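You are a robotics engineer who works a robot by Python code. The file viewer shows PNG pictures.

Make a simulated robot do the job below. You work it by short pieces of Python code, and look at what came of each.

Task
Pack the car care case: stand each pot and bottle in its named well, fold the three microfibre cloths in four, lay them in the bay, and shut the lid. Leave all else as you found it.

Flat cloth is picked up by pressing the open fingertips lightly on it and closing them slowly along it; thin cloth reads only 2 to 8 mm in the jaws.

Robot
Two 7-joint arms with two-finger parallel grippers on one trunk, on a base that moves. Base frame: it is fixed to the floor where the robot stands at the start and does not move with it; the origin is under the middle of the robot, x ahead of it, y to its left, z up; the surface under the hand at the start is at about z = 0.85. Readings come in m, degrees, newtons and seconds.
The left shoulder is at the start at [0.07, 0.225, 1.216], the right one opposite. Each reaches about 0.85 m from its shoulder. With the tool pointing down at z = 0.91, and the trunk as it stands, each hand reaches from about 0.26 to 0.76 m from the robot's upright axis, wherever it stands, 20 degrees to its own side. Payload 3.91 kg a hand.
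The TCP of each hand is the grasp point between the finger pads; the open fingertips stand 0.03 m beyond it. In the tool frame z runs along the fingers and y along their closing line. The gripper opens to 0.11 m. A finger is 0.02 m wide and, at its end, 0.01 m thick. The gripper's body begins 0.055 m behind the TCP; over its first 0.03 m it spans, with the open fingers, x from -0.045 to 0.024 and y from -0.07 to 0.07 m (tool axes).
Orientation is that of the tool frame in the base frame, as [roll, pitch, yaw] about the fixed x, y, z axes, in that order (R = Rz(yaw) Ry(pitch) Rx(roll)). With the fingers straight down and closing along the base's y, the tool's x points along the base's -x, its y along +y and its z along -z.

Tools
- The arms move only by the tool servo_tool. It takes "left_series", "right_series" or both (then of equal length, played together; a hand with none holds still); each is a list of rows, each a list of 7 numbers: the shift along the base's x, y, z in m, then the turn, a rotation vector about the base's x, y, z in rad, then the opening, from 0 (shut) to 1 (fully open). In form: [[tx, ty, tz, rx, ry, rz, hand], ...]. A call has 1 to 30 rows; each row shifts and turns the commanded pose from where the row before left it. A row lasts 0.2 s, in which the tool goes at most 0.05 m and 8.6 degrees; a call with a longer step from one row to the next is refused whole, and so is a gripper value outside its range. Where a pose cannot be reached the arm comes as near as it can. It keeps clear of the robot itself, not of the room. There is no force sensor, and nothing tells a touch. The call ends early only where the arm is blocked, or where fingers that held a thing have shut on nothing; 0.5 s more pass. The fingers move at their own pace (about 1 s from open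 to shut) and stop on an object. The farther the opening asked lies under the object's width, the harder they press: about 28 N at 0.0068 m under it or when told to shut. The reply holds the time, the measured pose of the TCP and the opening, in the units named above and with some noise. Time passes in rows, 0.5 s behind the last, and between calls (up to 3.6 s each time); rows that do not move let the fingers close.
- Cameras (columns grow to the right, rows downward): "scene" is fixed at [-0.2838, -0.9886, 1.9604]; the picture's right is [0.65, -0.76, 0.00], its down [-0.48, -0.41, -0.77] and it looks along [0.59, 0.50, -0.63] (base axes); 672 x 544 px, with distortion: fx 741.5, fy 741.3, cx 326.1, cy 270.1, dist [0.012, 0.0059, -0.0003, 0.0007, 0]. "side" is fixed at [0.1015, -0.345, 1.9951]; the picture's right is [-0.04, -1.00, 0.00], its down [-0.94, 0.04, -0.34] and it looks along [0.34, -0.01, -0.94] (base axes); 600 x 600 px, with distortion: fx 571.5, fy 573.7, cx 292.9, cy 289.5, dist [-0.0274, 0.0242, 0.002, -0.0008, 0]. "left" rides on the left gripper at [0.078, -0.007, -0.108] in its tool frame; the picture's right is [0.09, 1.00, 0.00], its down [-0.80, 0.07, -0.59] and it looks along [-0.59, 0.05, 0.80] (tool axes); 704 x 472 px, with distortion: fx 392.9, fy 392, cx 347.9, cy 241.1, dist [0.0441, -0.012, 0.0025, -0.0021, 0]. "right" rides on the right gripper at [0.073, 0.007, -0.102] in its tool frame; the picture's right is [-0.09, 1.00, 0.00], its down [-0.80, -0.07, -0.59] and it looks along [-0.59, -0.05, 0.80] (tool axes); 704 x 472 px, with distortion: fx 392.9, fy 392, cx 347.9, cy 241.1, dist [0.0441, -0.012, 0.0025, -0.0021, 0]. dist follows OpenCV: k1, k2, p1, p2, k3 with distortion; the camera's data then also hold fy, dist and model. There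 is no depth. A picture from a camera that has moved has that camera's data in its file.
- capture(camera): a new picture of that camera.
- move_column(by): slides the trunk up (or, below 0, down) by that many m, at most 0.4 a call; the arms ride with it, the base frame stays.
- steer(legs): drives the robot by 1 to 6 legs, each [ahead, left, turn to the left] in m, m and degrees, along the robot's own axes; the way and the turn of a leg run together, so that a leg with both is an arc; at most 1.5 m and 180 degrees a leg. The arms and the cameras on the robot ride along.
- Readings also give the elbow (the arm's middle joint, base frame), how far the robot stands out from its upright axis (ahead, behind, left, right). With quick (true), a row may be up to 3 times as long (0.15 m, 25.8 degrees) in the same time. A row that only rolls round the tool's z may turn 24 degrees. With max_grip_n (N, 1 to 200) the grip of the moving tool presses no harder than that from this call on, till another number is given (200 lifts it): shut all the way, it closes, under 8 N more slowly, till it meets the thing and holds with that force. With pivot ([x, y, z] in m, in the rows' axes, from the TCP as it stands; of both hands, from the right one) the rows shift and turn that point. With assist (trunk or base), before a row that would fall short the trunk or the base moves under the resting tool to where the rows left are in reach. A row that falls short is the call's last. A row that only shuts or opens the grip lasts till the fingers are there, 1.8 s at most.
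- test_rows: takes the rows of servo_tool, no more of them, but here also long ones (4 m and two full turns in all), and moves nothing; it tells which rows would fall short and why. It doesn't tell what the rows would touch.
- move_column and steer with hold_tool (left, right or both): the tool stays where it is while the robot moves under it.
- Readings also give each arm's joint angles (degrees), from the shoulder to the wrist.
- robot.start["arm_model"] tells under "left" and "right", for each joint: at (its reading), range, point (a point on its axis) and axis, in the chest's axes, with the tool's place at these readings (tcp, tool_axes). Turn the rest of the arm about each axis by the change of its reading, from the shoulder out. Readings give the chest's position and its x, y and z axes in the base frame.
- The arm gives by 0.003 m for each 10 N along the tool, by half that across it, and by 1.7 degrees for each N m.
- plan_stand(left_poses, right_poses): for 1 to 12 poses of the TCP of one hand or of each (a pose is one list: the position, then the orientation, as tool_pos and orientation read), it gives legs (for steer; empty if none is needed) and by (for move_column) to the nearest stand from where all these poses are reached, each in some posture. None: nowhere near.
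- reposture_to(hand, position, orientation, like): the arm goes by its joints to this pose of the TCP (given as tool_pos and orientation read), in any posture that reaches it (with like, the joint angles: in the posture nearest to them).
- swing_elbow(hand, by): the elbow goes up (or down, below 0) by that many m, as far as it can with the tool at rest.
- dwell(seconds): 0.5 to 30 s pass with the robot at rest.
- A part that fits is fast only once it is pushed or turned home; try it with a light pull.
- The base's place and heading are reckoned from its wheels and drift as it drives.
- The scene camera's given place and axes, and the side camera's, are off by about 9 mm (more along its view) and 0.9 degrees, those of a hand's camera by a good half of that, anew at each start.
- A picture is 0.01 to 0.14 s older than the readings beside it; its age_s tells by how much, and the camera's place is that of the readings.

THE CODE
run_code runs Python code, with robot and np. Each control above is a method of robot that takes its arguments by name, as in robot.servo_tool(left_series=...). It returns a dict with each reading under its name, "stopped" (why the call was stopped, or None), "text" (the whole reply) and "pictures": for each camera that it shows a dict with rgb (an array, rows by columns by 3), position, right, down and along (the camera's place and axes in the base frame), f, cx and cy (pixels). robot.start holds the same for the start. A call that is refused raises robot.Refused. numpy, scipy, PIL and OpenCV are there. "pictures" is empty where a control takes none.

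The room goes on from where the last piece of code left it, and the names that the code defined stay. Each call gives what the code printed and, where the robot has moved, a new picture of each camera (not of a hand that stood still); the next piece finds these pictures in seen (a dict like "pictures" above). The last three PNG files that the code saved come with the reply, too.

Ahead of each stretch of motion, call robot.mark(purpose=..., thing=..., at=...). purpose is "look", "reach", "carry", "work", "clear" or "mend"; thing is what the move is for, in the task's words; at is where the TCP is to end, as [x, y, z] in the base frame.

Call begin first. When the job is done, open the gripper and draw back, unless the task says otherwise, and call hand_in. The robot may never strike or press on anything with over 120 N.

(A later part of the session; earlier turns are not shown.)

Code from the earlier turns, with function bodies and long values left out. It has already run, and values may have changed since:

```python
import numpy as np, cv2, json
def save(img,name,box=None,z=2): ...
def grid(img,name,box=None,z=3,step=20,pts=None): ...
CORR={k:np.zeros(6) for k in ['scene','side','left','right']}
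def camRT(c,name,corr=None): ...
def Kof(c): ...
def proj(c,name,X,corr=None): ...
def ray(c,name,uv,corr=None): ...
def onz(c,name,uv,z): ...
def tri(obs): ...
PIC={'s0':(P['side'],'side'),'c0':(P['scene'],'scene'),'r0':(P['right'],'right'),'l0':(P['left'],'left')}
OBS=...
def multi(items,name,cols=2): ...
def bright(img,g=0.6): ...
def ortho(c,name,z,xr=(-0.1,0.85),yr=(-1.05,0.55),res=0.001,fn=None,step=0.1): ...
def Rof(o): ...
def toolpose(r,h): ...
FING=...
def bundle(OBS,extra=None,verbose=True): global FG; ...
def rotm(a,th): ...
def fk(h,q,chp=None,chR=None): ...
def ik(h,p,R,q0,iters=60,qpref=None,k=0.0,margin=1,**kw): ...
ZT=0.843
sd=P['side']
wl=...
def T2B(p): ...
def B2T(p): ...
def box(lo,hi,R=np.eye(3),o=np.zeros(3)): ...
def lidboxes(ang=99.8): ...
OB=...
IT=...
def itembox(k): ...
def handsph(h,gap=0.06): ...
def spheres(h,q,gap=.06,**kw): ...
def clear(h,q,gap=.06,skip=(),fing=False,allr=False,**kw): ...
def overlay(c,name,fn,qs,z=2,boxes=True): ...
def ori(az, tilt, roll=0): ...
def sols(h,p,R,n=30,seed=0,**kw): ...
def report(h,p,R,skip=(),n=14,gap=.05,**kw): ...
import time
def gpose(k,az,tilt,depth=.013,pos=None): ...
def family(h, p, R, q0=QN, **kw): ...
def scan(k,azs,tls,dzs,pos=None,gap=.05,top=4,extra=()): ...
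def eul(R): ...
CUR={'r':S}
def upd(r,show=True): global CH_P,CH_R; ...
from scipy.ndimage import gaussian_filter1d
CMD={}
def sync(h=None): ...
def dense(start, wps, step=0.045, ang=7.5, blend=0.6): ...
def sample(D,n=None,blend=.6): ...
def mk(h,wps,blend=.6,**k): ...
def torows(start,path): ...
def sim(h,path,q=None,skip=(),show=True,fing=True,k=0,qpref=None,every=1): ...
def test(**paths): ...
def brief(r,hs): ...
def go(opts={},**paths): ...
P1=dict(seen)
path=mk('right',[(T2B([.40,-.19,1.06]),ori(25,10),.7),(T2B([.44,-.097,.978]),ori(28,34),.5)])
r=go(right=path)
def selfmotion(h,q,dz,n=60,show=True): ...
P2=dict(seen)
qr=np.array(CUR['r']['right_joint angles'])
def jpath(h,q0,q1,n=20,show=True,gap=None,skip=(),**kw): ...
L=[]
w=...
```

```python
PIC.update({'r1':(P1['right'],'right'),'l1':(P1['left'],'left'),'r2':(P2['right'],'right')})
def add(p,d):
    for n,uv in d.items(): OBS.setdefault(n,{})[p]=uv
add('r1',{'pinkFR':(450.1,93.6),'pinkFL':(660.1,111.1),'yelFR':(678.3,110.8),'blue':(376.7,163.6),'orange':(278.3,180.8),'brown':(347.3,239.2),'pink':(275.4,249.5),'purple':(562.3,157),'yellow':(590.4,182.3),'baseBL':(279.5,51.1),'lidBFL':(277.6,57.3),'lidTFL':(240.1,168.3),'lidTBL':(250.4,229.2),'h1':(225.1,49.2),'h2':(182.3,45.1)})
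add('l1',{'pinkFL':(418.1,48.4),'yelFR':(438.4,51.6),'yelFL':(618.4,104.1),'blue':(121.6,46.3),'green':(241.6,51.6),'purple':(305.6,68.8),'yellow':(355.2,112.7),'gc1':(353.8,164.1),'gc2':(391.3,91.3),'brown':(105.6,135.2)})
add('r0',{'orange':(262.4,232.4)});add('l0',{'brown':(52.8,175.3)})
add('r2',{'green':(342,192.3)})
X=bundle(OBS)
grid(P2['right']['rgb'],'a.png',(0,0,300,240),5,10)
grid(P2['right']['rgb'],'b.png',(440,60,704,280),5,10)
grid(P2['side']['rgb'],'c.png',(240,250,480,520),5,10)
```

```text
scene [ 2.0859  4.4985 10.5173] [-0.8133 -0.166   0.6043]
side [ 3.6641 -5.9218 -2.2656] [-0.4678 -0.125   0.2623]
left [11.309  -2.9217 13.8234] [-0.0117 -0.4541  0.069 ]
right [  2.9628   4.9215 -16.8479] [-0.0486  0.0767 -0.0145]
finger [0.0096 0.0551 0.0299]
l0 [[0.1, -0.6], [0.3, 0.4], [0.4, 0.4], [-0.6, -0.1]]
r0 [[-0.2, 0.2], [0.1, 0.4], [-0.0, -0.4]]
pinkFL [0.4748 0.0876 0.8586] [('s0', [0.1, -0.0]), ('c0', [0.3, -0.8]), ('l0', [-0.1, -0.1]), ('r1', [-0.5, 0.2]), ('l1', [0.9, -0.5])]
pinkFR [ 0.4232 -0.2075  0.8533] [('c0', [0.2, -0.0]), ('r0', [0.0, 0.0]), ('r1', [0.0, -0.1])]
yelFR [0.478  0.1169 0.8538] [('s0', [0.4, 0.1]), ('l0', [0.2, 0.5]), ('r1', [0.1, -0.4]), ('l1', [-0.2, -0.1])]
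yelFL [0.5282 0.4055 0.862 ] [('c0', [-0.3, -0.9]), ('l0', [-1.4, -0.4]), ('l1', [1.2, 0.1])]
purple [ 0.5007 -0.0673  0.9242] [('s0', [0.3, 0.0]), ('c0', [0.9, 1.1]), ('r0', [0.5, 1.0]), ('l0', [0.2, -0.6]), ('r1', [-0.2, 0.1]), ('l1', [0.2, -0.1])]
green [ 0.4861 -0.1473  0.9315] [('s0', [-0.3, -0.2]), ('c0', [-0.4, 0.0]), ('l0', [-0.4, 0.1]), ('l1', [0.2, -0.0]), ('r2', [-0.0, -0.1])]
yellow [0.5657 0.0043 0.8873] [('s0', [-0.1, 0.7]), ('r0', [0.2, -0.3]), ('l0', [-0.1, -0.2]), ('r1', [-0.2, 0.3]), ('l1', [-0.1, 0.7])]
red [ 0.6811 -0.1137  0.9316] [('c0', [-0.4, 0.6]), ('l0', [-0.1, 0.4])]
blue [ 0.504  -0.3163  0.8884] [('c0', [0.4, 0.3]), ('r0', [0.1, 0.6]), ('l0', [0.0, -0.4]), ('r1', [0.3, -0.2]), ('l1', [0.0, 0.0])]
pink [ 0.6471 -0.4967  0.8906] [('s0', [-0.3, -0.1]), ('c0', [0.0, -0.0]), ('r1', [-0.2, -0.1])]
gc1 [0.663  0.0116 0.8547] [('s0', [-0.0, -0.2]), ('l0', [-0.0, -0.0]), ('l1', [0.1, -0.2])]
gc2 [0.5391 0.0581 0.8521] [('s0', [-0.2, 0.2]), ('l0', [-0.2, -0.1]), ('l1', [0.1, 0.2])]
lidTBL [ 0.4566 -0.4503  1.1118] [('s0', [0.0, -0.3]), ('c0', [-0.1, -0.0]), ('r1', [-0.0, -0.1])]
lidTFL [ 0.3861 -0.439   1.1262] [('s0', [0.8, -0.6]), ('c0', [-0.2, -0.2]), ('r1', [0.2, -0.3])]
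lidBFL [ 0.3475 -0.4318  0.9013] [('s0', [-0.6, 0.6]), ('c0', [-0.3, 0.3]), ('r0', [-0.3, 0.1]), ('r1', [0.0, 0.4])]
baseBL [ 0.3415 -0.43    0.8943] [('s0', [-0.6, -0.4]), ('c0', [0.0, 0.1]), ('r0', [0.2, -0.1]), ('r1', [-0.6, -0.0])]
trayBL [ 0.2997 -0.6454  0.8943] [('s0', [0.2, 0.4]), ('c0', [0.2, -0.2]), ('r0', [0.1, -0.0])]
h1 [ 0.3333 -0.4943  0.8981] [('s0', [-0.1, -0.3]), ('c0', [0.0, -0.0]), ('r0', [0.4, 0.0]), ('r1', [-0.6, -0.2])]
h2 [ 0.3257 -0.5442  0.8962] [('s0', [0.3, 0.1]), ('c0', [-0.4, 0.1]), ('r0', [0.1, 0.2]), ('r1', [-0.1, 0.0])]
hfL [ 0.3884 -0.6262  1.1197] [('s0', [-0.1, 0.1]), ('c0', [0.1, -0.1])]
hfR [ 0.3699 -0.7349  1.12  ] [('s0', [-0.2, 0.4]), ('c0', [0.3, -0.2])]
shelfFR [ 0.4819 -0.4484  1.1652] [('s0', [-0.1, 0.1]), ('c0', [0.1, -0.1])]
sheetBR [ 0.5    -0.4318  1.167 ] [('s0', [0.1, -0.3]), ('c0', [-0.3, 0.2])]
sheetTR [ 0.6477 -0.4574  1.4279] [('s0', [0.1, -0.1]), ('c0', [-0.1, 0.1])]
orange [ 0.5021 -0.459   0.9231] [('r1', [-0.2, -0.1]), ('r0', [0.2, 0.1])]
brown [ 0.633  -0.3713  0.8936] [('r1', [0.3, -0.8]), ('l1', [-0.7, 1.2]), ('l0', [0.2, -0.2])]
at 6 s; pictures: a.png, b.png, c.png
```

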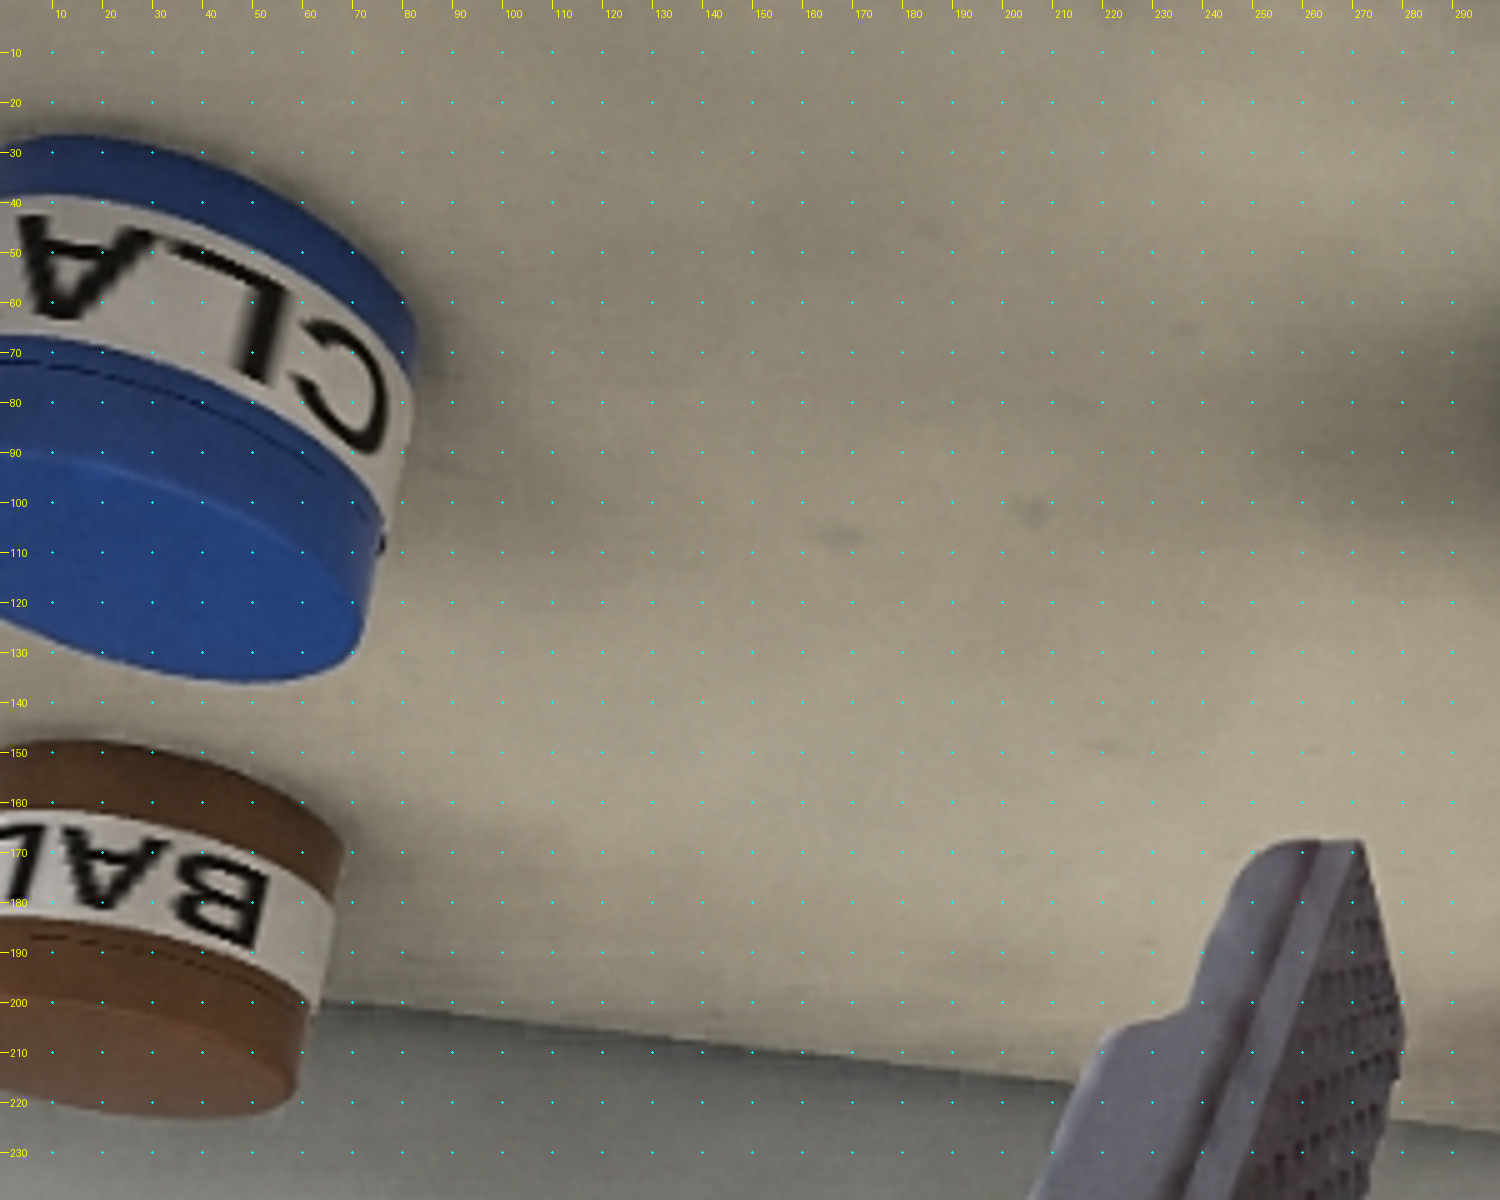

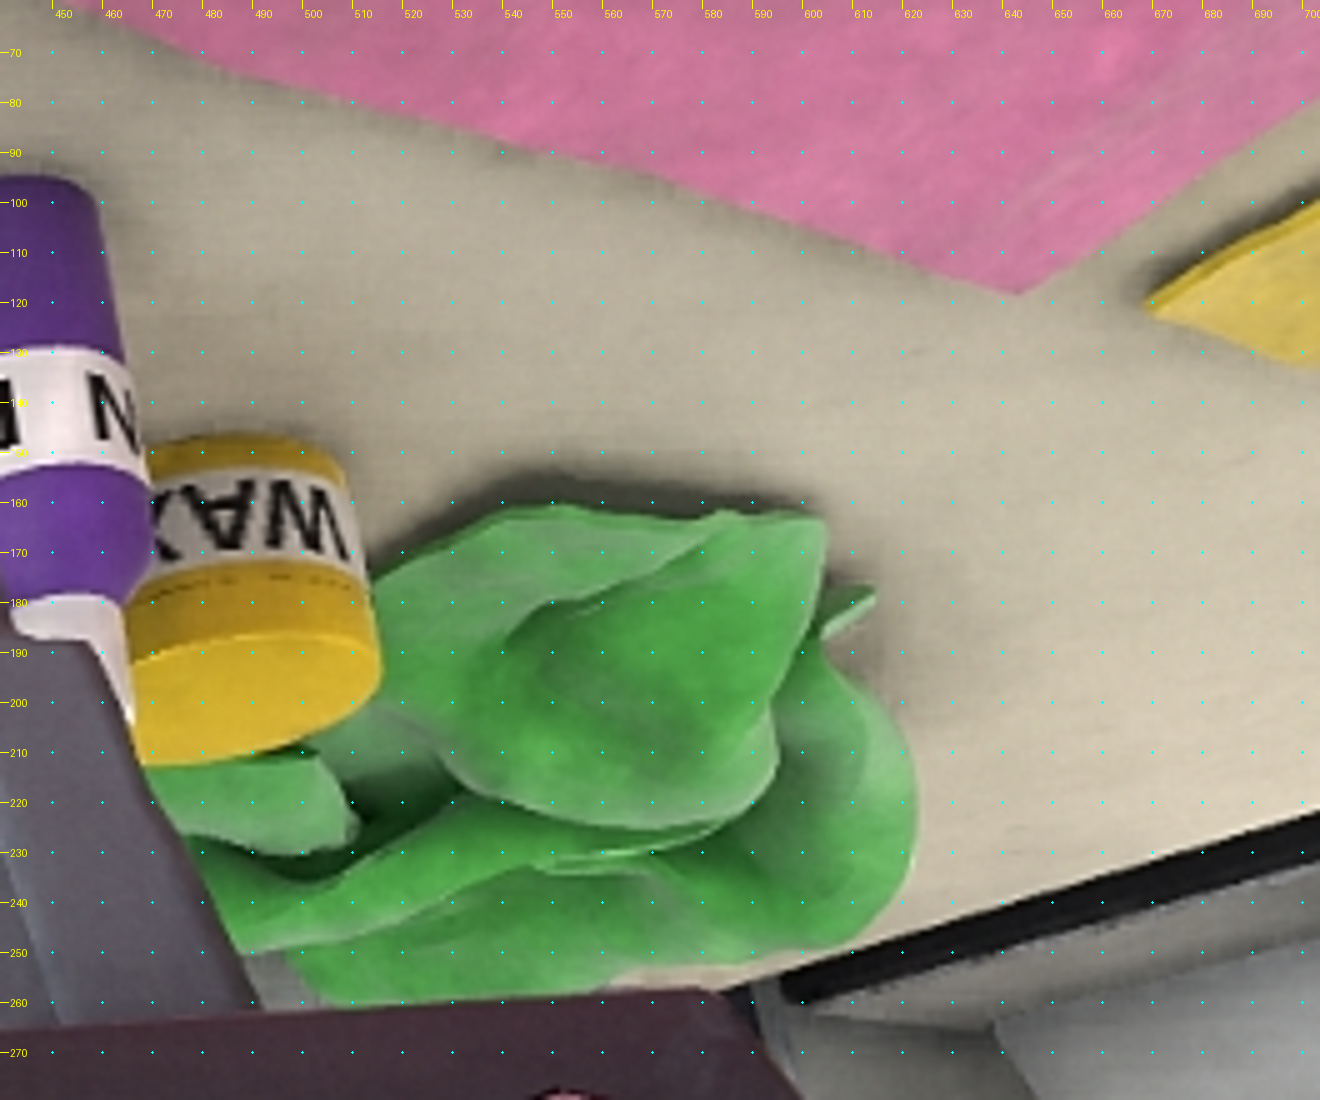

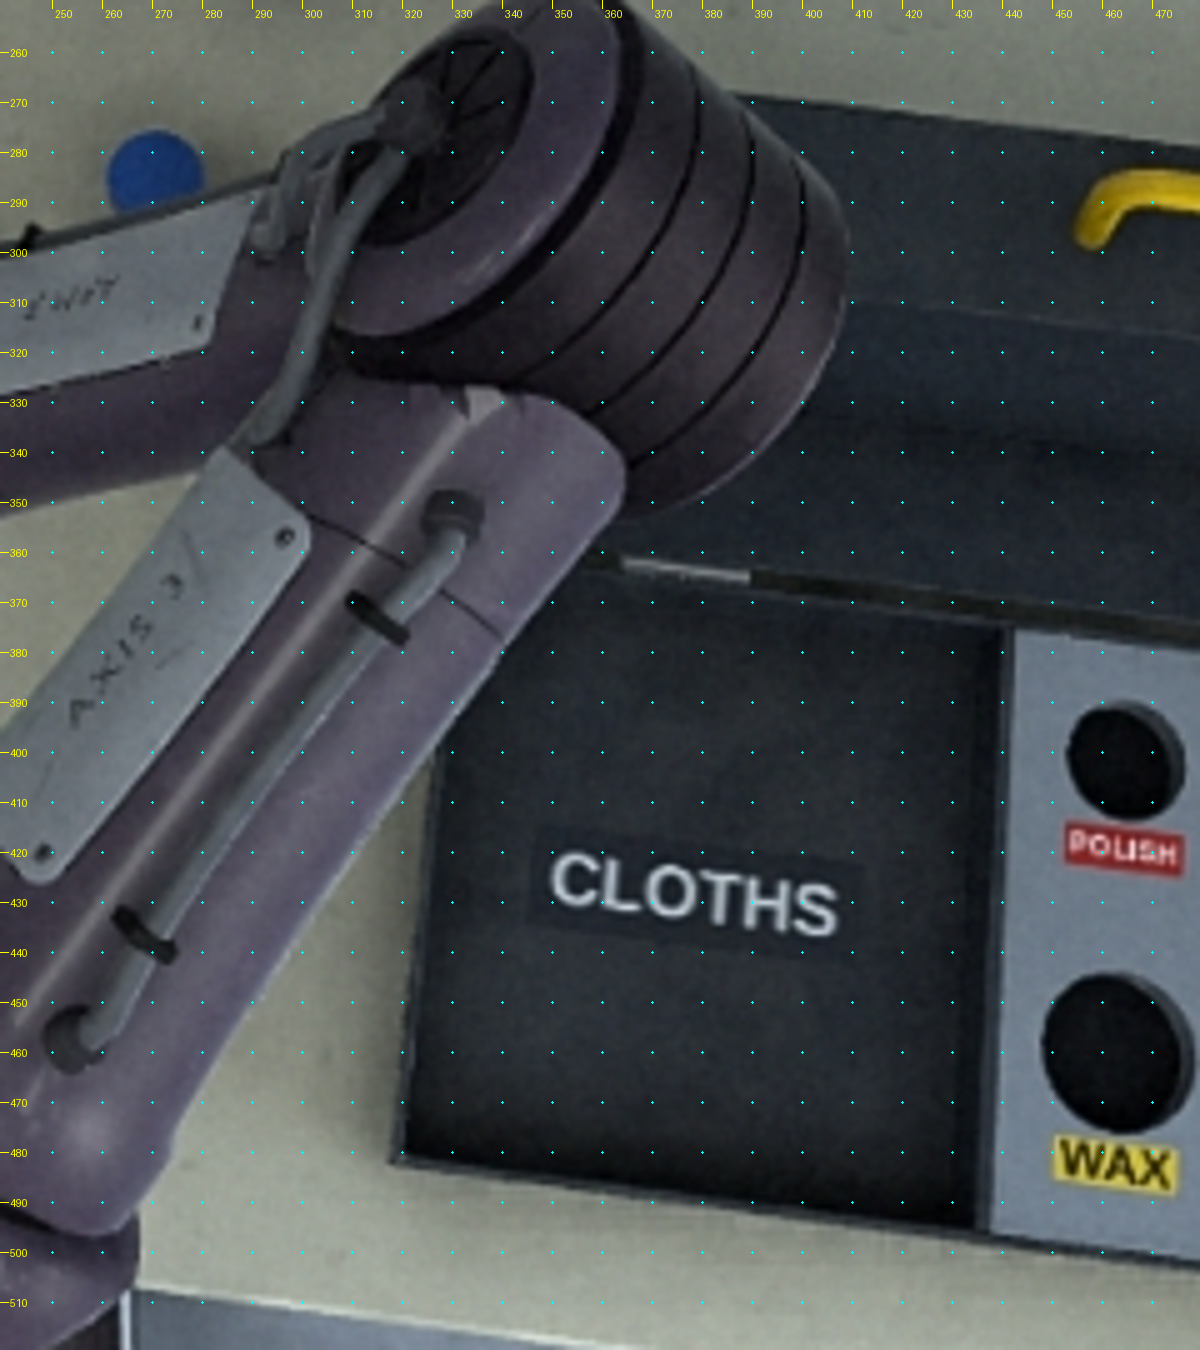

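```python
from scipy.ndimage import map_coordinates,gaussian_filter
from scipy.sparse import lil_matrix
add('r2',{'pinkFL':(642.9,118.5),'yelFR':(668.1,121.1)});OBS['blue']['s0']=(270.1,285)
OBS['baseFL']={'s0':(317,481.8),'c0':(208.9,495.3)}
ITEMS=['green','red','purple','orange','brown','yellow','pink','blue']
RAD={'green':(.0105,.0185),'red':(.0105,.0205),'purple':(.008,.013),'orange':(.009,.016),'brown':(.0225,.0225),'yellow':(.027,.027),'pink':(.014,.014),'blue':(.019,.019)}
PAR={}   # name -> vector
for n in OBS: PAR[n]=X[n].copy() if n in X else tri([(PIC[p][0],PIC[p][1],uv) for p,uv in OBS[n].items()])
for k in ITEMS: PAR['rad_'+k]=np.array(RAD[k])
PAR['ZT']=np.array([.845]);PAR['ZW']=np.array([.8935]);PAR['FG']=FG.copy()
for c in CORR: PAR['cam_'+c]=CORR[c].copy()
WR={'red':.0225,'green':.02,'orange':.0172,'purple':.015,'yellow':.029,'brown':.025,'blue':.021,'pink':.016}
for k in ITEMS: PAR['well_'+k]=np.r_[onz(sd,'side',wl[k],.8935)[:2],WR[k]]
def circ(PAR,kind,k):
    if kind=='top': return PAR[k],PAR['rad_'+k][0]
    if kind=='bot': return np.r_[PAR[k][:2],PAR['ZT']],PAR['rad_'+k][1]
    if kind=='well': return np.r_[PAR['well_'+k][:2],PAR['ZW']],PAR['well_'+k][2]
def cdeps(kind,k): return {'top':[k,'rad_'+k],'bot':[k,'rad_'+k,'ZT'],'well':['well_'+k,'ZW']}[kind]
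def pcorr(PAR,p): return PAR['cam_'+PIC[p][1]]+PAR.get('pic_'+p,0)
def cpts(c,r,a): return c+r*np.c_[np.cos(a),np.sin(a),0*a]
def snap(img,uv,nrm,w=2.5,thr=6):
    f=img.astype(float);s=np.arange(-w-1,w+1.01,.25)
    xs=uv[:,0,None]+nrm[:,0,None]*s;ys=uv[:,1,None]+nrm[:,1,None]*s
    V=np.stack([map_coordinates(f[...,i],[ys,xs],order=1,mode='nearest') for i in range(3)],-1)
    g=np.linalg.norm(gaussian_filter1d(V,2.5,axis=1,order=1),axis=2)*4
    g[:,:4]=0;g[:,-4:]=0;i=g.argmax(1);ar=np.arange(len(uv))
    ok=(g[ar,i]>thr)&(i>4)&(i<len(s)-5)&(uv[:,0]>3)&(uv[:,1]>3)&(uv[:,0]<img.shape[1]-4)&(uv[:,1]<img.shape[0]-4)
    i=np.clip(i,1,len(s)-2);a,b,c=g[ar,i-1],g[ar,i],g[ar,i+1];off=np.clip(.5*(a-c)/np.minimum(a-2*b+c,-1e-6),-1,1)
    return uv+nrm*(s[i]+.25*off)[:,None],ok
CIRC={}  # (pic,kind,item)-> optional pixel mask function
EDG={}
def findedges(keys=None,w=2.5):
    for key in (keys or CIRC):
        p,kind,k=key;c,nm=PIC[p];cc,r=circ(PAR,kind,k);cr=pcorr(PAR,p);a=np.linspace(0,2*np.pi,48,endpoint=False)
        if kind=='bot':
            t=camRT(c,nm,cr)[1];a=np.arctan2(t[1]-cc[1],t[0]-cc[0])+np.linspace(-1.3,1.3,24)
        uv=proj(c,nm,cpts(cc,r,a),cr);tg=proj(c,nm,cpts(cc,r,a+.01),cr)-uv;tg/=np.linalg.norm(tg,axis=1,keepdims=True);nr=np.c_[tg[:,1],-tg[:,0]]
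        e,ok=snap(c['rgb'],uv,nr,w)
        if CIRC[key] is not None: ok&=CIRC[key](uv[:,0],uv[:,1])
        EDG[key]=(a[ok],e[ok],nr[ok])
def solve(verbose=False,EXTRA=()):
    global ZT
    for p,(c,nm) in PIC.items():
        if nm in('left','right'): PAR.setdefault('pic_'+p,np.zeros(6))
    for n in OBS:
        if n not in PAR: PAR[n]=tri([(PIC[p][0],PIC[p][1],uv) for p,uv in OBS[n].items()])
    B=[]
    def pd(p): return ['cam_'+PIC[p][1]]+(['pic_'+p] if 'pic_'+p in PAR else [])
    for n in OBS:
        for p,uv in OBS[n].items(): B.append((pd(p)+[n],lambda Q,n=n,p=p,uv=uv:(proj(*PIC[p],Q[n],pcorr(Q,p))[0]-uv)/.6))
    for (p,kind,k),(a,e,nr) in EDG.items():
        if len(a)>3: B.append((pd(p)+cdeps(kind,k),lambda Q,p=p,kind=kind,k=k,a=a,e=e,nr=nr:((proj(*PIC[p],cpts(*circ(Q,kind,k),a),pcorr(Q,p))-e)*nr).sum(1)/.9))
    for p,h,rd,L in FING:
        t,R=toolpose(rd,h);sg=np.array([[sx,sy,1] for (sx,sy),_ in L]);uv=np.array([u for _,u in L]);off=np.array([0,(rd[h+'_finger_gap']-.11)/2,0])
        B.append((['cam_'+h,'FG'],lambda Q,p=p,h=h,t=t,R=R,sg=sg,uv=uv,off=off:((proj(PIC[p][0],h,t+((Q['FG']+off)*sg)@R.T,Q['cam_'+h])-uv)/.8).ravel()))
    B.append((['FG'],lambda Q:(Q['FG']-[.0098,.055,.03])/[.001,.0003,.0005]))
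    for c in CORR:
        s=1 if c in('scene','side') else .55
        B.append((['cam_'+c],lambda Q,c=c,s=s:Q['cam_'+c]/(np.array([.007,.007,.025,.01,.01,.01])*s)))
    for n in PAR:
        if n.startswith('pic_'): B.append(([n],lambda Q,n=n:Q[n]/np.array([.0005]*3+[.0015]*3)))
        elif not n.startswith('cam_') and n!='FG': B.append(([n],lambda Q,n=n,v=PAR[n].copy():(Q[n]-v)/.02))
    B+=list(EXTRA)
    names=list(PAR);ix={};o=0
    for n in names: ix[n]=slice(o,o+len(PAR[n]));o+=len(PAR[n])
    for it in range(6):
        H=np.zeros((o,o));g=np.zeros(o)
        for deps,f in B:
            r=f(PAR);cols=[];J=[]
            for n in deps:
                for j in range(len(PAR[n])):
                    PAR[n][j]+=1e-6;J.append((f(PAR)-r)/1e-6);PAR[n][j]-=1e-6;cols.append(ix[n].start+j)
            J=np.array(J).T;w=1/(1+(r/1.5)**2) if len(deps)>1 else np.ones(len(r))
            H[np.ix_(cols,cols)]+=J.T@(J*w[:,None]);g[cols]+=J.T@(r*w)
        d=-np.linalg.solve(H,g)
        for n in names: PAR[n]=PAR[n]+d[ix[n]]
        if abs(d).max()<2e-5:break
    sdv=np.sqrt(np.diag(np.linalg.inv(H)));global SD;SD={n:sdv[ix[n]] for n in names}
    for c in CORR: CORR[c]=PAR['cam_'+c].copy()
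    ZT=float(PAR['ZT'][0])
def showfit(items=True,wells=True):
    for c in CORR: print(c,(CORR[c][:3]*1000).round(1),np.degrees(CORR[c][3:]).round(2))
    print('ZT',PAR['ZT'],SD['ZT'],'ZW',PAR['ZW'],SD['ZW'],'FG',PAR['FG'])
    for k in ITEMS: print(k,*( [PAR[k],(SD[k]*1000).round(1),'rad',PAR['rad_'+k]] if items else []),*(['well',PAR['well_'+k],(SD['well_'+k]*1000).round(1)] if wells else []))
def drawfit(p,fn,box=None,z=2.4):
    pts=[proj(*PIC[p],cpts(*circ(PAR,kind,k),np.linspace(0,6.28,40)),pcorr(PAR,p)) for (pp,kind,k) in CIRC if pp==p]
    grid(PIC[p][0]['rgb'],fn,box,z,0,np.concatenate(pts))
for k in ITEMS: CIRC[('s0','well',k)]=None
for k in ['blue','orange','brown','pink','purple','yellow']: CIRC[('r1','top',k)]=None;CIRC[('r1','bot',k)]=None
for k in ['blue','orange','purple','yellow']: CIRC[('r0','top',k)]=None
for k in ['blue','orange','purple']: CIRC[('r0','bot',k)]=None
for k in ['blue','green','brown','red','purple','yellow']: CIRC[('l0','top',k)]=None;CIRC[('l0','bot',k)]=None
for k in ['blue','green','brown','yellow']: CIRC[('r2','top',k)]=None
for k in ['blue','green','brown','yellow','purple','red']: CIRC[('r2','bot',k)]=None
CIRC[('r2','top','yellow')]=CIRC[('r2','bot','yellow')]=lambda x,y:x>471
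CIRC[('r2','bot','red')]=lambda x,y:x<323
t0=time.time()
solve()
for w in(5,3,2): findedges(w=w);solve()
showfit();print(time.time()-t0)
drawfit('r2','a.png',(0,0,560,290),3);drawfit('r1','b.png',(240,100,640,270),4);drawfit('s0','c.png',(440,380,590,500),8)
```

```text
scene [-0.9  2.7  7.7] [-0.85 -0.05  0.45]
side [ 3.1 -4.5 -3.6] [-0.36 -0.09  0.19]
left [11.3 -2.8 13.4] [-0.03 -0.45  0.12]
right [  3.1   4.8 -17.2] [-0.12  0.05 -0.12]
ZT [0.8491] [0.0009] ZW [0.8951] [0.0136] FG [0.0097 0.0552 0.0298]
green [ 0.4866 -0.1473  0.9317] [0.7 0.4 0.8] rad [0.0112 0.019 ] well [ 0.2388 -0.7449  0.0203] [2.1 4.9 0.4]
red [ 0.6804 -0.1135  0.9334] [1.2 0.7 1.3] rad [0.013  0.0212] well [ 0.2492 -0.6822  0.0226] [2.2 4.1 0.4]
purple [ 0.5002 -0.067   0.9277] [0.8 0.5 0.9] rad [0.0083 0.014 ] well [ 0.22   -0.8552  0.0154] [2.1 6.2 0.3]
orange [ 0.4997 -0.4571  0.9298] [1.1 0.7 1.4] rad [0.0097 0.0161] well [ 0.2289 -0.8027  0.0178] [2.1 5.6 0.3]
brown [ 0.635  -0.3718  0.8938] [1.  0.7 0.9] rad [0.0238 0.0228] well [ 0.1314 -0.7318  0.0248] [1.5 4.7 0.4]
yellow [0.5669 0.0048 0.8875] [0.9 0.7 1. ] rad [0.0278 0.023 ] well [ 0.1428 -0.6643  0.0287] [1.5 3.9 0.4]
pink [ 0.6491 -0.4973  0.8897] [1.6 1.  1.8] rad [0.015 0.009] well [ 0.1125 -0.8421  0.0159] [1.7 6.1 0.3]
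blue [ 0.5043 -0.3159  0.8897] [0.8 0.5 0.9] rad [0.0199 0.0189] well [ 0.1212 -0.7914  0.0208] [1.6 5.4 0.3]
2.34424090385437
at 6 s; pictures: a.png, b.png, c.png
```

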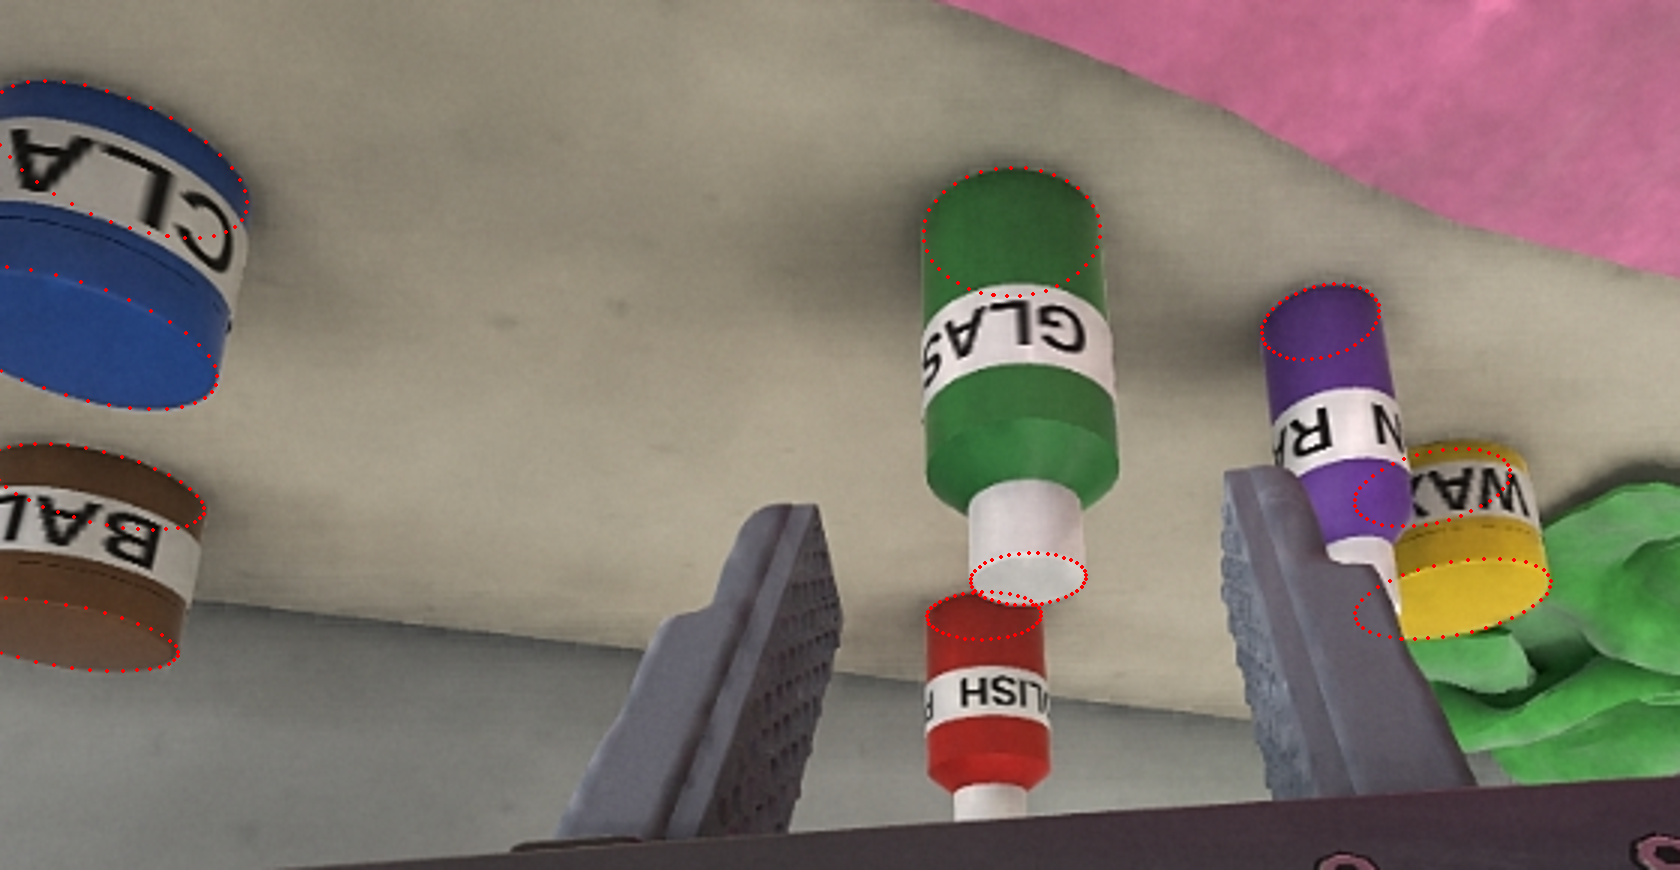

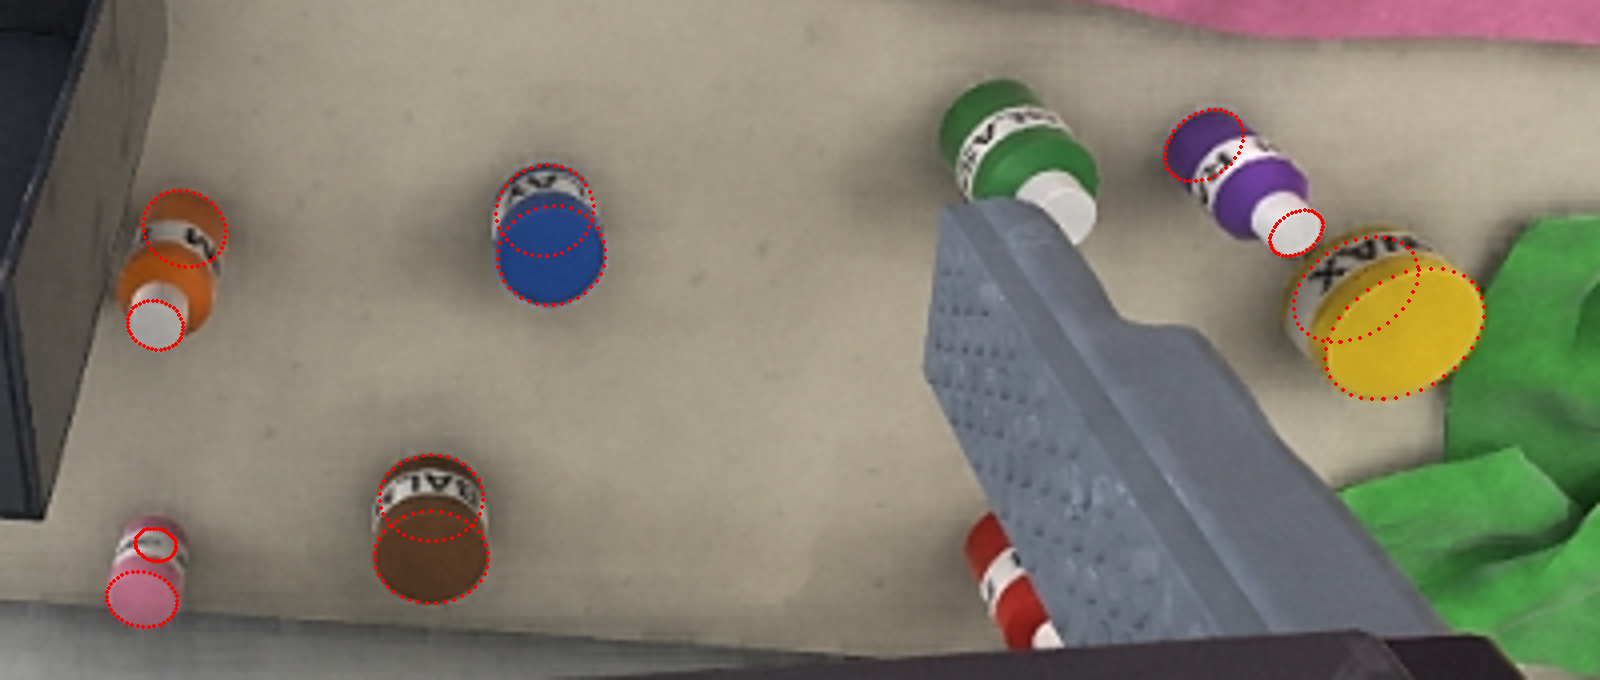

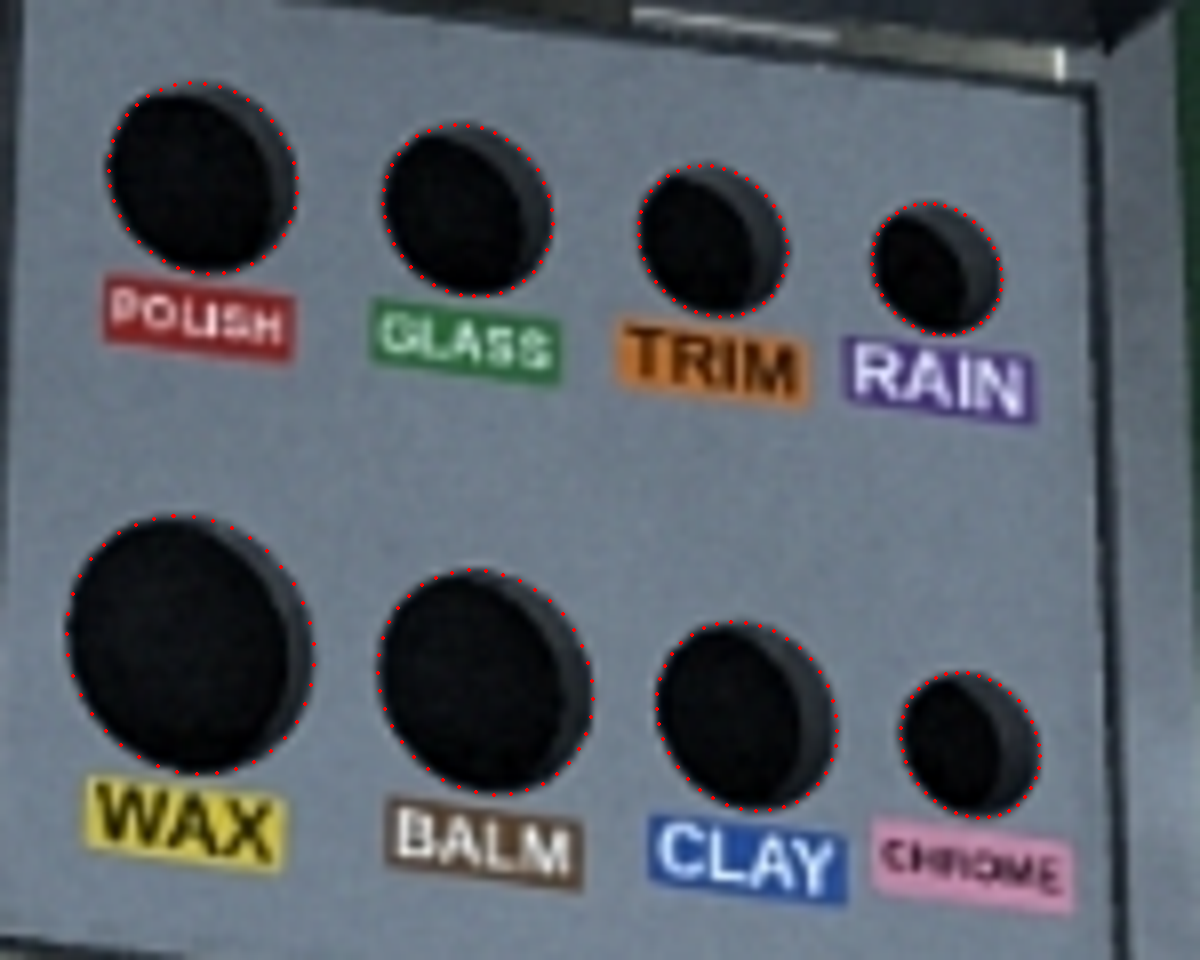

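```python
POTS=['brown','yellow','pink','blue']
EX=[(['rad_'+k],lambda Q,k=k:np.array([(Q['rad_'+k][0]-Q['rad_'+k][1]-.0005)/.0001])) for k in POTS]+[(['ZW','trayBL'],lambda Q:(Q['ZW']-Q['trayBL'][2])/.0005)]
for k in POTS: PAR['rad_'+k][1]=PAR['rad_'+k][0]-.0005
for w in(2,1.5): findedges(w=w);solve(EXTRA=EX)
showfit()
def setIT():
    for k in list(IT): IT[k]=[*PAR[k],max(PAR['rad_'+k])] if k not in PLACED else IT[k]
PLACED=set();setIT()
OB['table']=box([.125,-.86,.80],[.77,.54,ZT])
for n in('tray','bayL','bayF','bayB'): OB[n]=(OB[n][0]+[0,0,.003],OB[n][1],OB[n][2])
HINGE=np.array([0.4115,0,0.898]);hb=OB['handle'];OB.update(lidboxes());OB['handle']=hb
p=T2B([.41,-.18,.965]);R=ori(28,34);q1,e=ik('right',p,R,[-32,60,-1,131,-34,-39,69]);w=jpath('right',CUR['r']['right_joint angles'],q1,show=False);print(q1.round(),e,w)
robot.mark(purpose='reach',thing='green GLASS bottle',at=p.tolist())
r=upd(robot.reposture_to(hand='right',position=p.tolist(),orientation=eul(R),like=q1.tolist()));CMD['right'][:2]=[p,R]
```

```text
scene [-0.8  2.7  9.4] [-0.84 -0.06  0.44]
side [ 3.2 -4.2 -2.8] [-0.34 -0.1   0.19]
left [11.4 -2.8 13.6] [-0.03 -0.46  0.1 ]
right [  3.1   4.7 -17.3] [-0.15  0.05 -0.1 ]
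ZT [0.8493] [0.0009] ZW [0.8952] [0.0018] FG [0.0097 0.0552 0.0298]
green [ 0.4865 -0.1473  0.9318] [0.7 0.4 0.8] rad [0.0112 0.019 ] well [ 0.2389 -0.7445  0.0202] [1.4 1.7 0.3]
red [ 0.6803 -0.1135  0.9334] [1.2 0.7 1.3] rad [0.0129 0.0213] well [ 0.2494 -0.6819  0.0226] [1.3 1.4 0.3]
purple [ 0.5003 -0.067   0.928 ] [0.8 0.5 0.9] rad [0.0082 0.0141] well [ 0.2201 -0.8547  0.0154] [1.6 2.1 0.3]
orange [ 0.4997 -0.4572  0.9301] [1.1 0.7 1.4] rad [0.0096 0.016 ] well [ 0.229  -0.8022  0.0178] [1.5 1.9 0.3]
brown [ 0.6352 -0.372   0.8937] [1.  0.7 0.9] rad [0.0238 0.0233] well [ 0.1316 -0.7314  0.0248] [1.5 1.6 0.3]
yellow [0.5668 0.0046 0.8879] [0.9 0.6 0.9] rad [0.0277 0.0272] well [ 0.1431 -0.664   0.0287] [1.4 1.4 0.3]
pink [ 0.6476 -0.4969  0.892 ] [1.2 0.9 1.3] rad [0.0148 0.0143] well [ 0.1127 -0.8416  0.0159] [1.7 2.  0.2]
blue [ 0.5045 -0.316   0.8895] [0.8 0.5 0.9] rad [0.0199 0.0194] well [ 0.1214 -0.7909  0.0208] [1.6 1.8 0.2]
[-33.  61.   1. 132. -35. -39.  70.] 1.9536161613466053e-06 ((0.042, 'green', 'finger'), 0.075)
time: 8.9
left_tool_pos: [0.4432, -0.0247, 1.3819]
left_orientation: [179.9, -0.1, 180.0]
left_finger_gap: 0.11
left_joint angles: [163.9, -4.4, -136.0, 86.8, -35.4, 76.0, -170.9]
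left_elbow: [0.166, 0.188, 1.628]
right_tool_pos: [0.3749, -0.2445, 0.9652]
right_orientation: [-179.9, 34.2, -161.4]
right_finger_gap: 0.0552
right_joint angles: [-33.6, 59.7, 1.1, 132.3, -35.3, -39.5, 69.7]
right_elbow: [0.003, -0.484, 1.209]
trunk travel left (down, up): [-0.841, 0.099]
robot x, y, heading: [0.0004, 0.0034, 0.3]
stands out: [0.49, 0.26, 0.28, 0.57]
chest position: [0.0033, -0.0023, 1.3455]
chest axes: [[1.0, 0.0001, -0.0024], [-0.0001, 1.0, 0.0018], [0.0024, -0.0018, 1.0]]
at 9 s; pictures: scene, right, side
```

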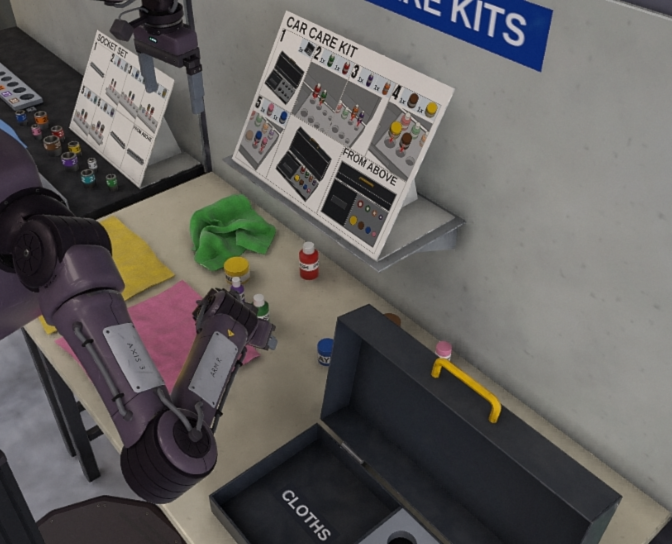

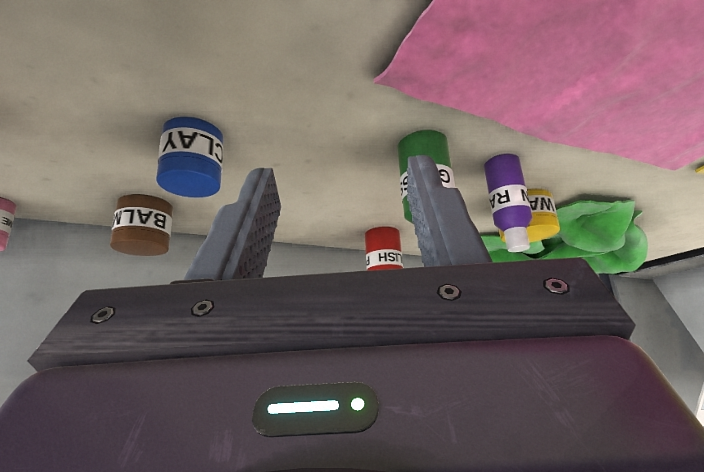

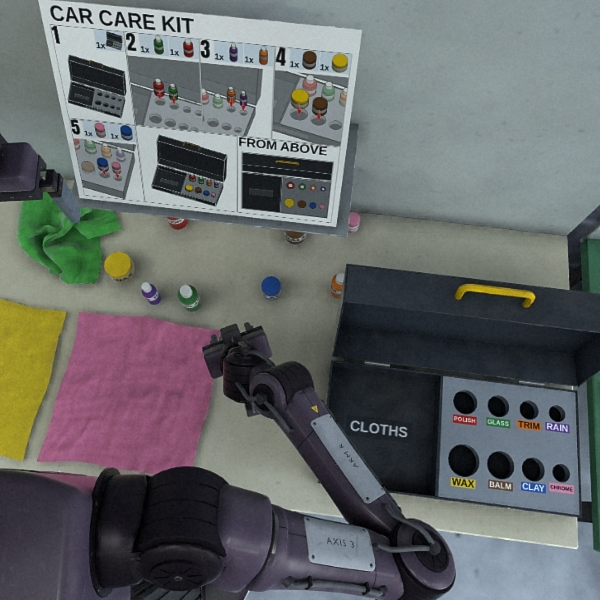

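```python
def addpic(name,cam='right',tops=(),bots=(),wells=(),ws=(3,2),src=None):
    PIC[name]=((src or seen)[cam],cam);keys=[]
    for kind,ks in(('top',tops),('bot',bots),('well',wells)):
        for k in ks:
            m=None
            if isinstance(k,tuple):k,m=k
            CIRC[(name,kind,k)]=m;keys.append((name,kind,k))
    if cam in('left','right'): PAR['pic_'+name]=np.zeros(6)
    for w in ws: findedges(keys,w);solve(EXTRA=EX)
    setIT()
addpic('r3',tops=['blue','brown','purple'],bots=['blue','brown','purple','green','red'])
addpic('s3','side',tops=['blue','yellow','green','purple'])
showfit(wells=False);drawfit('r3','a.png',(0,100,580,280),3)
def wellpose(k,az,tl,ztop,depth=.014): return gpose(k,az,tl,depth,pos=[*PAR['well_'+k][:2],ztop])
pg,Rg=gpose('green',18,30,.014)
pa=mk('right',[(pg-Rg[:,2]*.03+[0,0,.008],Rg,.42),(pg,Rg,.42,.02)])
w,q=sim('right',pa,skip=('green',));test(right=pa)
pw,Rw=wellpose('green',-60,30,PAR['ZW'][0]+.0825+.012)
st=[pg,Rg,0]
pb=sample(dense(st,[(pg+T2B([-.01,0,.035]),Rg,0,.03),(T2B([.37,-.22,1.0]),ori(-5,30),0),(T2B([.31,-.5,1.02]),ori(-50,30),0),(pw+[0,0,.015],Rw,0),(pw,Rw,0,.02)]))
sim('right',pb,q,skip=('green',))
```

```text
scene [-0.7  2.2  9.8] [-0.86 -0.06  0.46]
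side [ 1.  -4.2 -2.8] [-0.31 -0.01  0.2 ]
left [11.4 -2.8 13.5] [-0.03 -0.46  0.13]
right [  3.1   4.7 -17.2] [-0.16  0.04 -0.08]
ZT [0.8492] [0.0008] ZW [0.8953] [0.0018] FG [0.0097 0.0552 0.0298]
green [ 0.4865 -0.1473  0.9317] [0.7 0.4 0.7] rad [0.0113 0.019 ]
red [ 0.6802 -0.1135  0.9336] [1.  0.6 1. ] rad [0.0129 0.0212]
purple [ 0.5003 -0.067   0.9278] [0.7 0.5 0.7] rad [0.0083 0.0141]
orange [ 0.4997 -0.4571  0.9299] [1.  0.7 1.3] rad [0.0096 0.016 ]
brown [ 0.6351 -0.372   0.8936] [0.9 0.7 0.7] rad [0.0238 0.0233]
yellow [0.5669 0.0047 0.8878] [0.8 0.6 0.8] rad [0.0278 0.0273]
pink [ 0.6475 -0.4969  0.8919] [1.2 0.8 1.2] rad [0.0148 0.0143]
blue [ 0.5045 -0.316   0.8894] [0.7 0.5 0.7] rad [0.0199 0.0194]
0 [ 0.413 -0.176  0.966] [-30  59  -1 131 -37 -40  71] elb [ 0.09 -0.47  1.2 ] (0.087, 'table', 'finger') 
1 [ 0.425 -0.157  0.969] [-19  56  -8 130 -43 -46  76] elb [ 0.11 -0.46  1.18] (0.09, 'table', 'finger') 
2 [ 0.444 -0.125  0.974] [ -6  47 -16 126 -55 -54  84] elb [ 0.14 -0.42  1.14] (0.095, 'table', 'finger') 
3 [ 0.464 -0.094  0.978] [  4  38 -20 121 -65 -61  92] elb [ 0.17 -0.38  1.11] (0.067, 'purple', 'finger') 
4 [ 0.478 -0.076  0.973] [  9  33 -23 116 -66 -65  92] elb [ 0.19 -0.36  1.1 ] (0.047, 'purple', 'finger') 
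5 [ 0.486 -0.071  0.96 ] [ 10  34 -26 114 -59 -64  88] elb [ 0.19 -0.36  1.1 ] (0.036, 'purple', 'finger') 
6 [ 0.49  -0.07   0.951] [ 10  35 -28 112 -54 -63  86] elb [ 0.19 -0.36  1.1 ] (0.033, 'purple', 'finger') 
7 [ 0.491 -0.069  0.949] [ 10  35 -29 112 -53 -63  85] elb [ 0.19 -0.36  1.1 ] (0.033, 'purple', 'finger') 
test: every row is in reach
0 [ 0.49  -0.069  0.953] [ 10  35 -28 112 -55 -63  86] elb [ 0.19 -0.36  1.1 ] (0.046, 'purple', 'finger') 
1 [ 0.484 -0.072  0.968] [  9  32 -24 115 -64 -66  91] elb [ 0.19 -0.35  1.09] (0.051, 'purple', 'finger') 
2 [ 0.468 -0.088  0.983] [  6  30 -18 119 -75 -68  99] elb [ 0.18 -0.35  1.09] (0.074, 'purple', 'finger') 
3 [ 0.444 -0.12   0.989] [  0  32 -12 125 -80 -69 107] elb [ 0.15 -0.36  1.09] (0.11, 'table', 'finger') 
4 [ 0.418 -0.154  0.993] [ -8  35  -6 131 -82 -69 112] elb [ 0.12 -0.38  1.1 ] (0.114, 'table', 'finger') 
5 [ 0.393 -0.189  0.997] [-19  40   2 137 -77 -67 115] elb [ 0.09 -0.41  1.12] (0.118, 'lidL', 'body') 
6 [ 0.373 -0.225  1.   ] [-32  46  12 142 -68 -63 114] elb [ 0.05 -0.44  1.16] (0.103, 'lidL', 'body') 
7 [ 0.36  -0.266  1.003] [-41  32  25 143 -68 -63 103] elb [-0.01 -0.4   1.14] (0.093, 'lidL', 'finger') 
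8 [ 0.351 -0.308  1.006] [-44  27  35 143 -70 -60 103] elb [-0.04 -0.38  1.15] (0.07, 'lidL', 'finger') 
9 [ 0.342 -0.35   1.009] [-47  25  42 142 -72 -57 106] elb [-0.05 -0.38  1.15] (0.062, 'lidL', 'finger') 
10 [ 0.333 -0.391  1.012] [-48  24  49 139 -74 -55 110] elb [-0.06 -0.38  1.16] (0.067, 'lidL', 'finger') 
11 [ 0.324 -0.433  1.015] [-48  24  55 136 -76 -53 113] elb [-0.06 -0.38  1.16] (0.074, 'lidL', 'body') 
12 [ 0.316 -0.475  1.018] [-48  25  60 131 -78 -51 116] elb [-0.06 -0.38  1.16] (0.087, 'lidfront', 'body') 
13 [ 0.316 -0.517  1.02 ] [-47  28  63 125 -79 -50 116] elb [-0.05 -0.39  1.16] (0.083, 'lidfront', 'body') 
14 [ 0.324 -0.559  1.021] [-46  31  64 117 -77 -49 114] elb [-0.03 -0.41  1.17] (0.074, 'lidfront', 'body') 
15 [ 0.333 -0.601  1.021] [-44  35  65 109 -75 -48 111] elb [-0.02 -0.42  1.17] (0.063, 'lidfront', 'body') 
16 [ 0.343 -0.642  1.021] [-43  40  66 100 -72 -47 107] elb [ 0.   -0.44  1.18] (0.053, 'lidfront', 'body') 
17 [ 0.35  -0.673  1.017] [-41  43  65  92 -69 -46 104] elb [ 0.01 -0.45  1.19] (0.046, 'lidfront', 'body') 
18 [ 0.352 -0.682  1.009] [-41  44  63  90 -66 -45 102] elb [ 0.02 -0.45  1.19] (0.046, 'lidfront', 'body') 
19 [ 0.352 -0.683  1.007] [-41  44  63  90 -66 -45 102] elb [ 0.02 -0.45  1.19] (0.047, 'lidfront', 'body')
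at 9 s; pictures: scene, side, a.png
```

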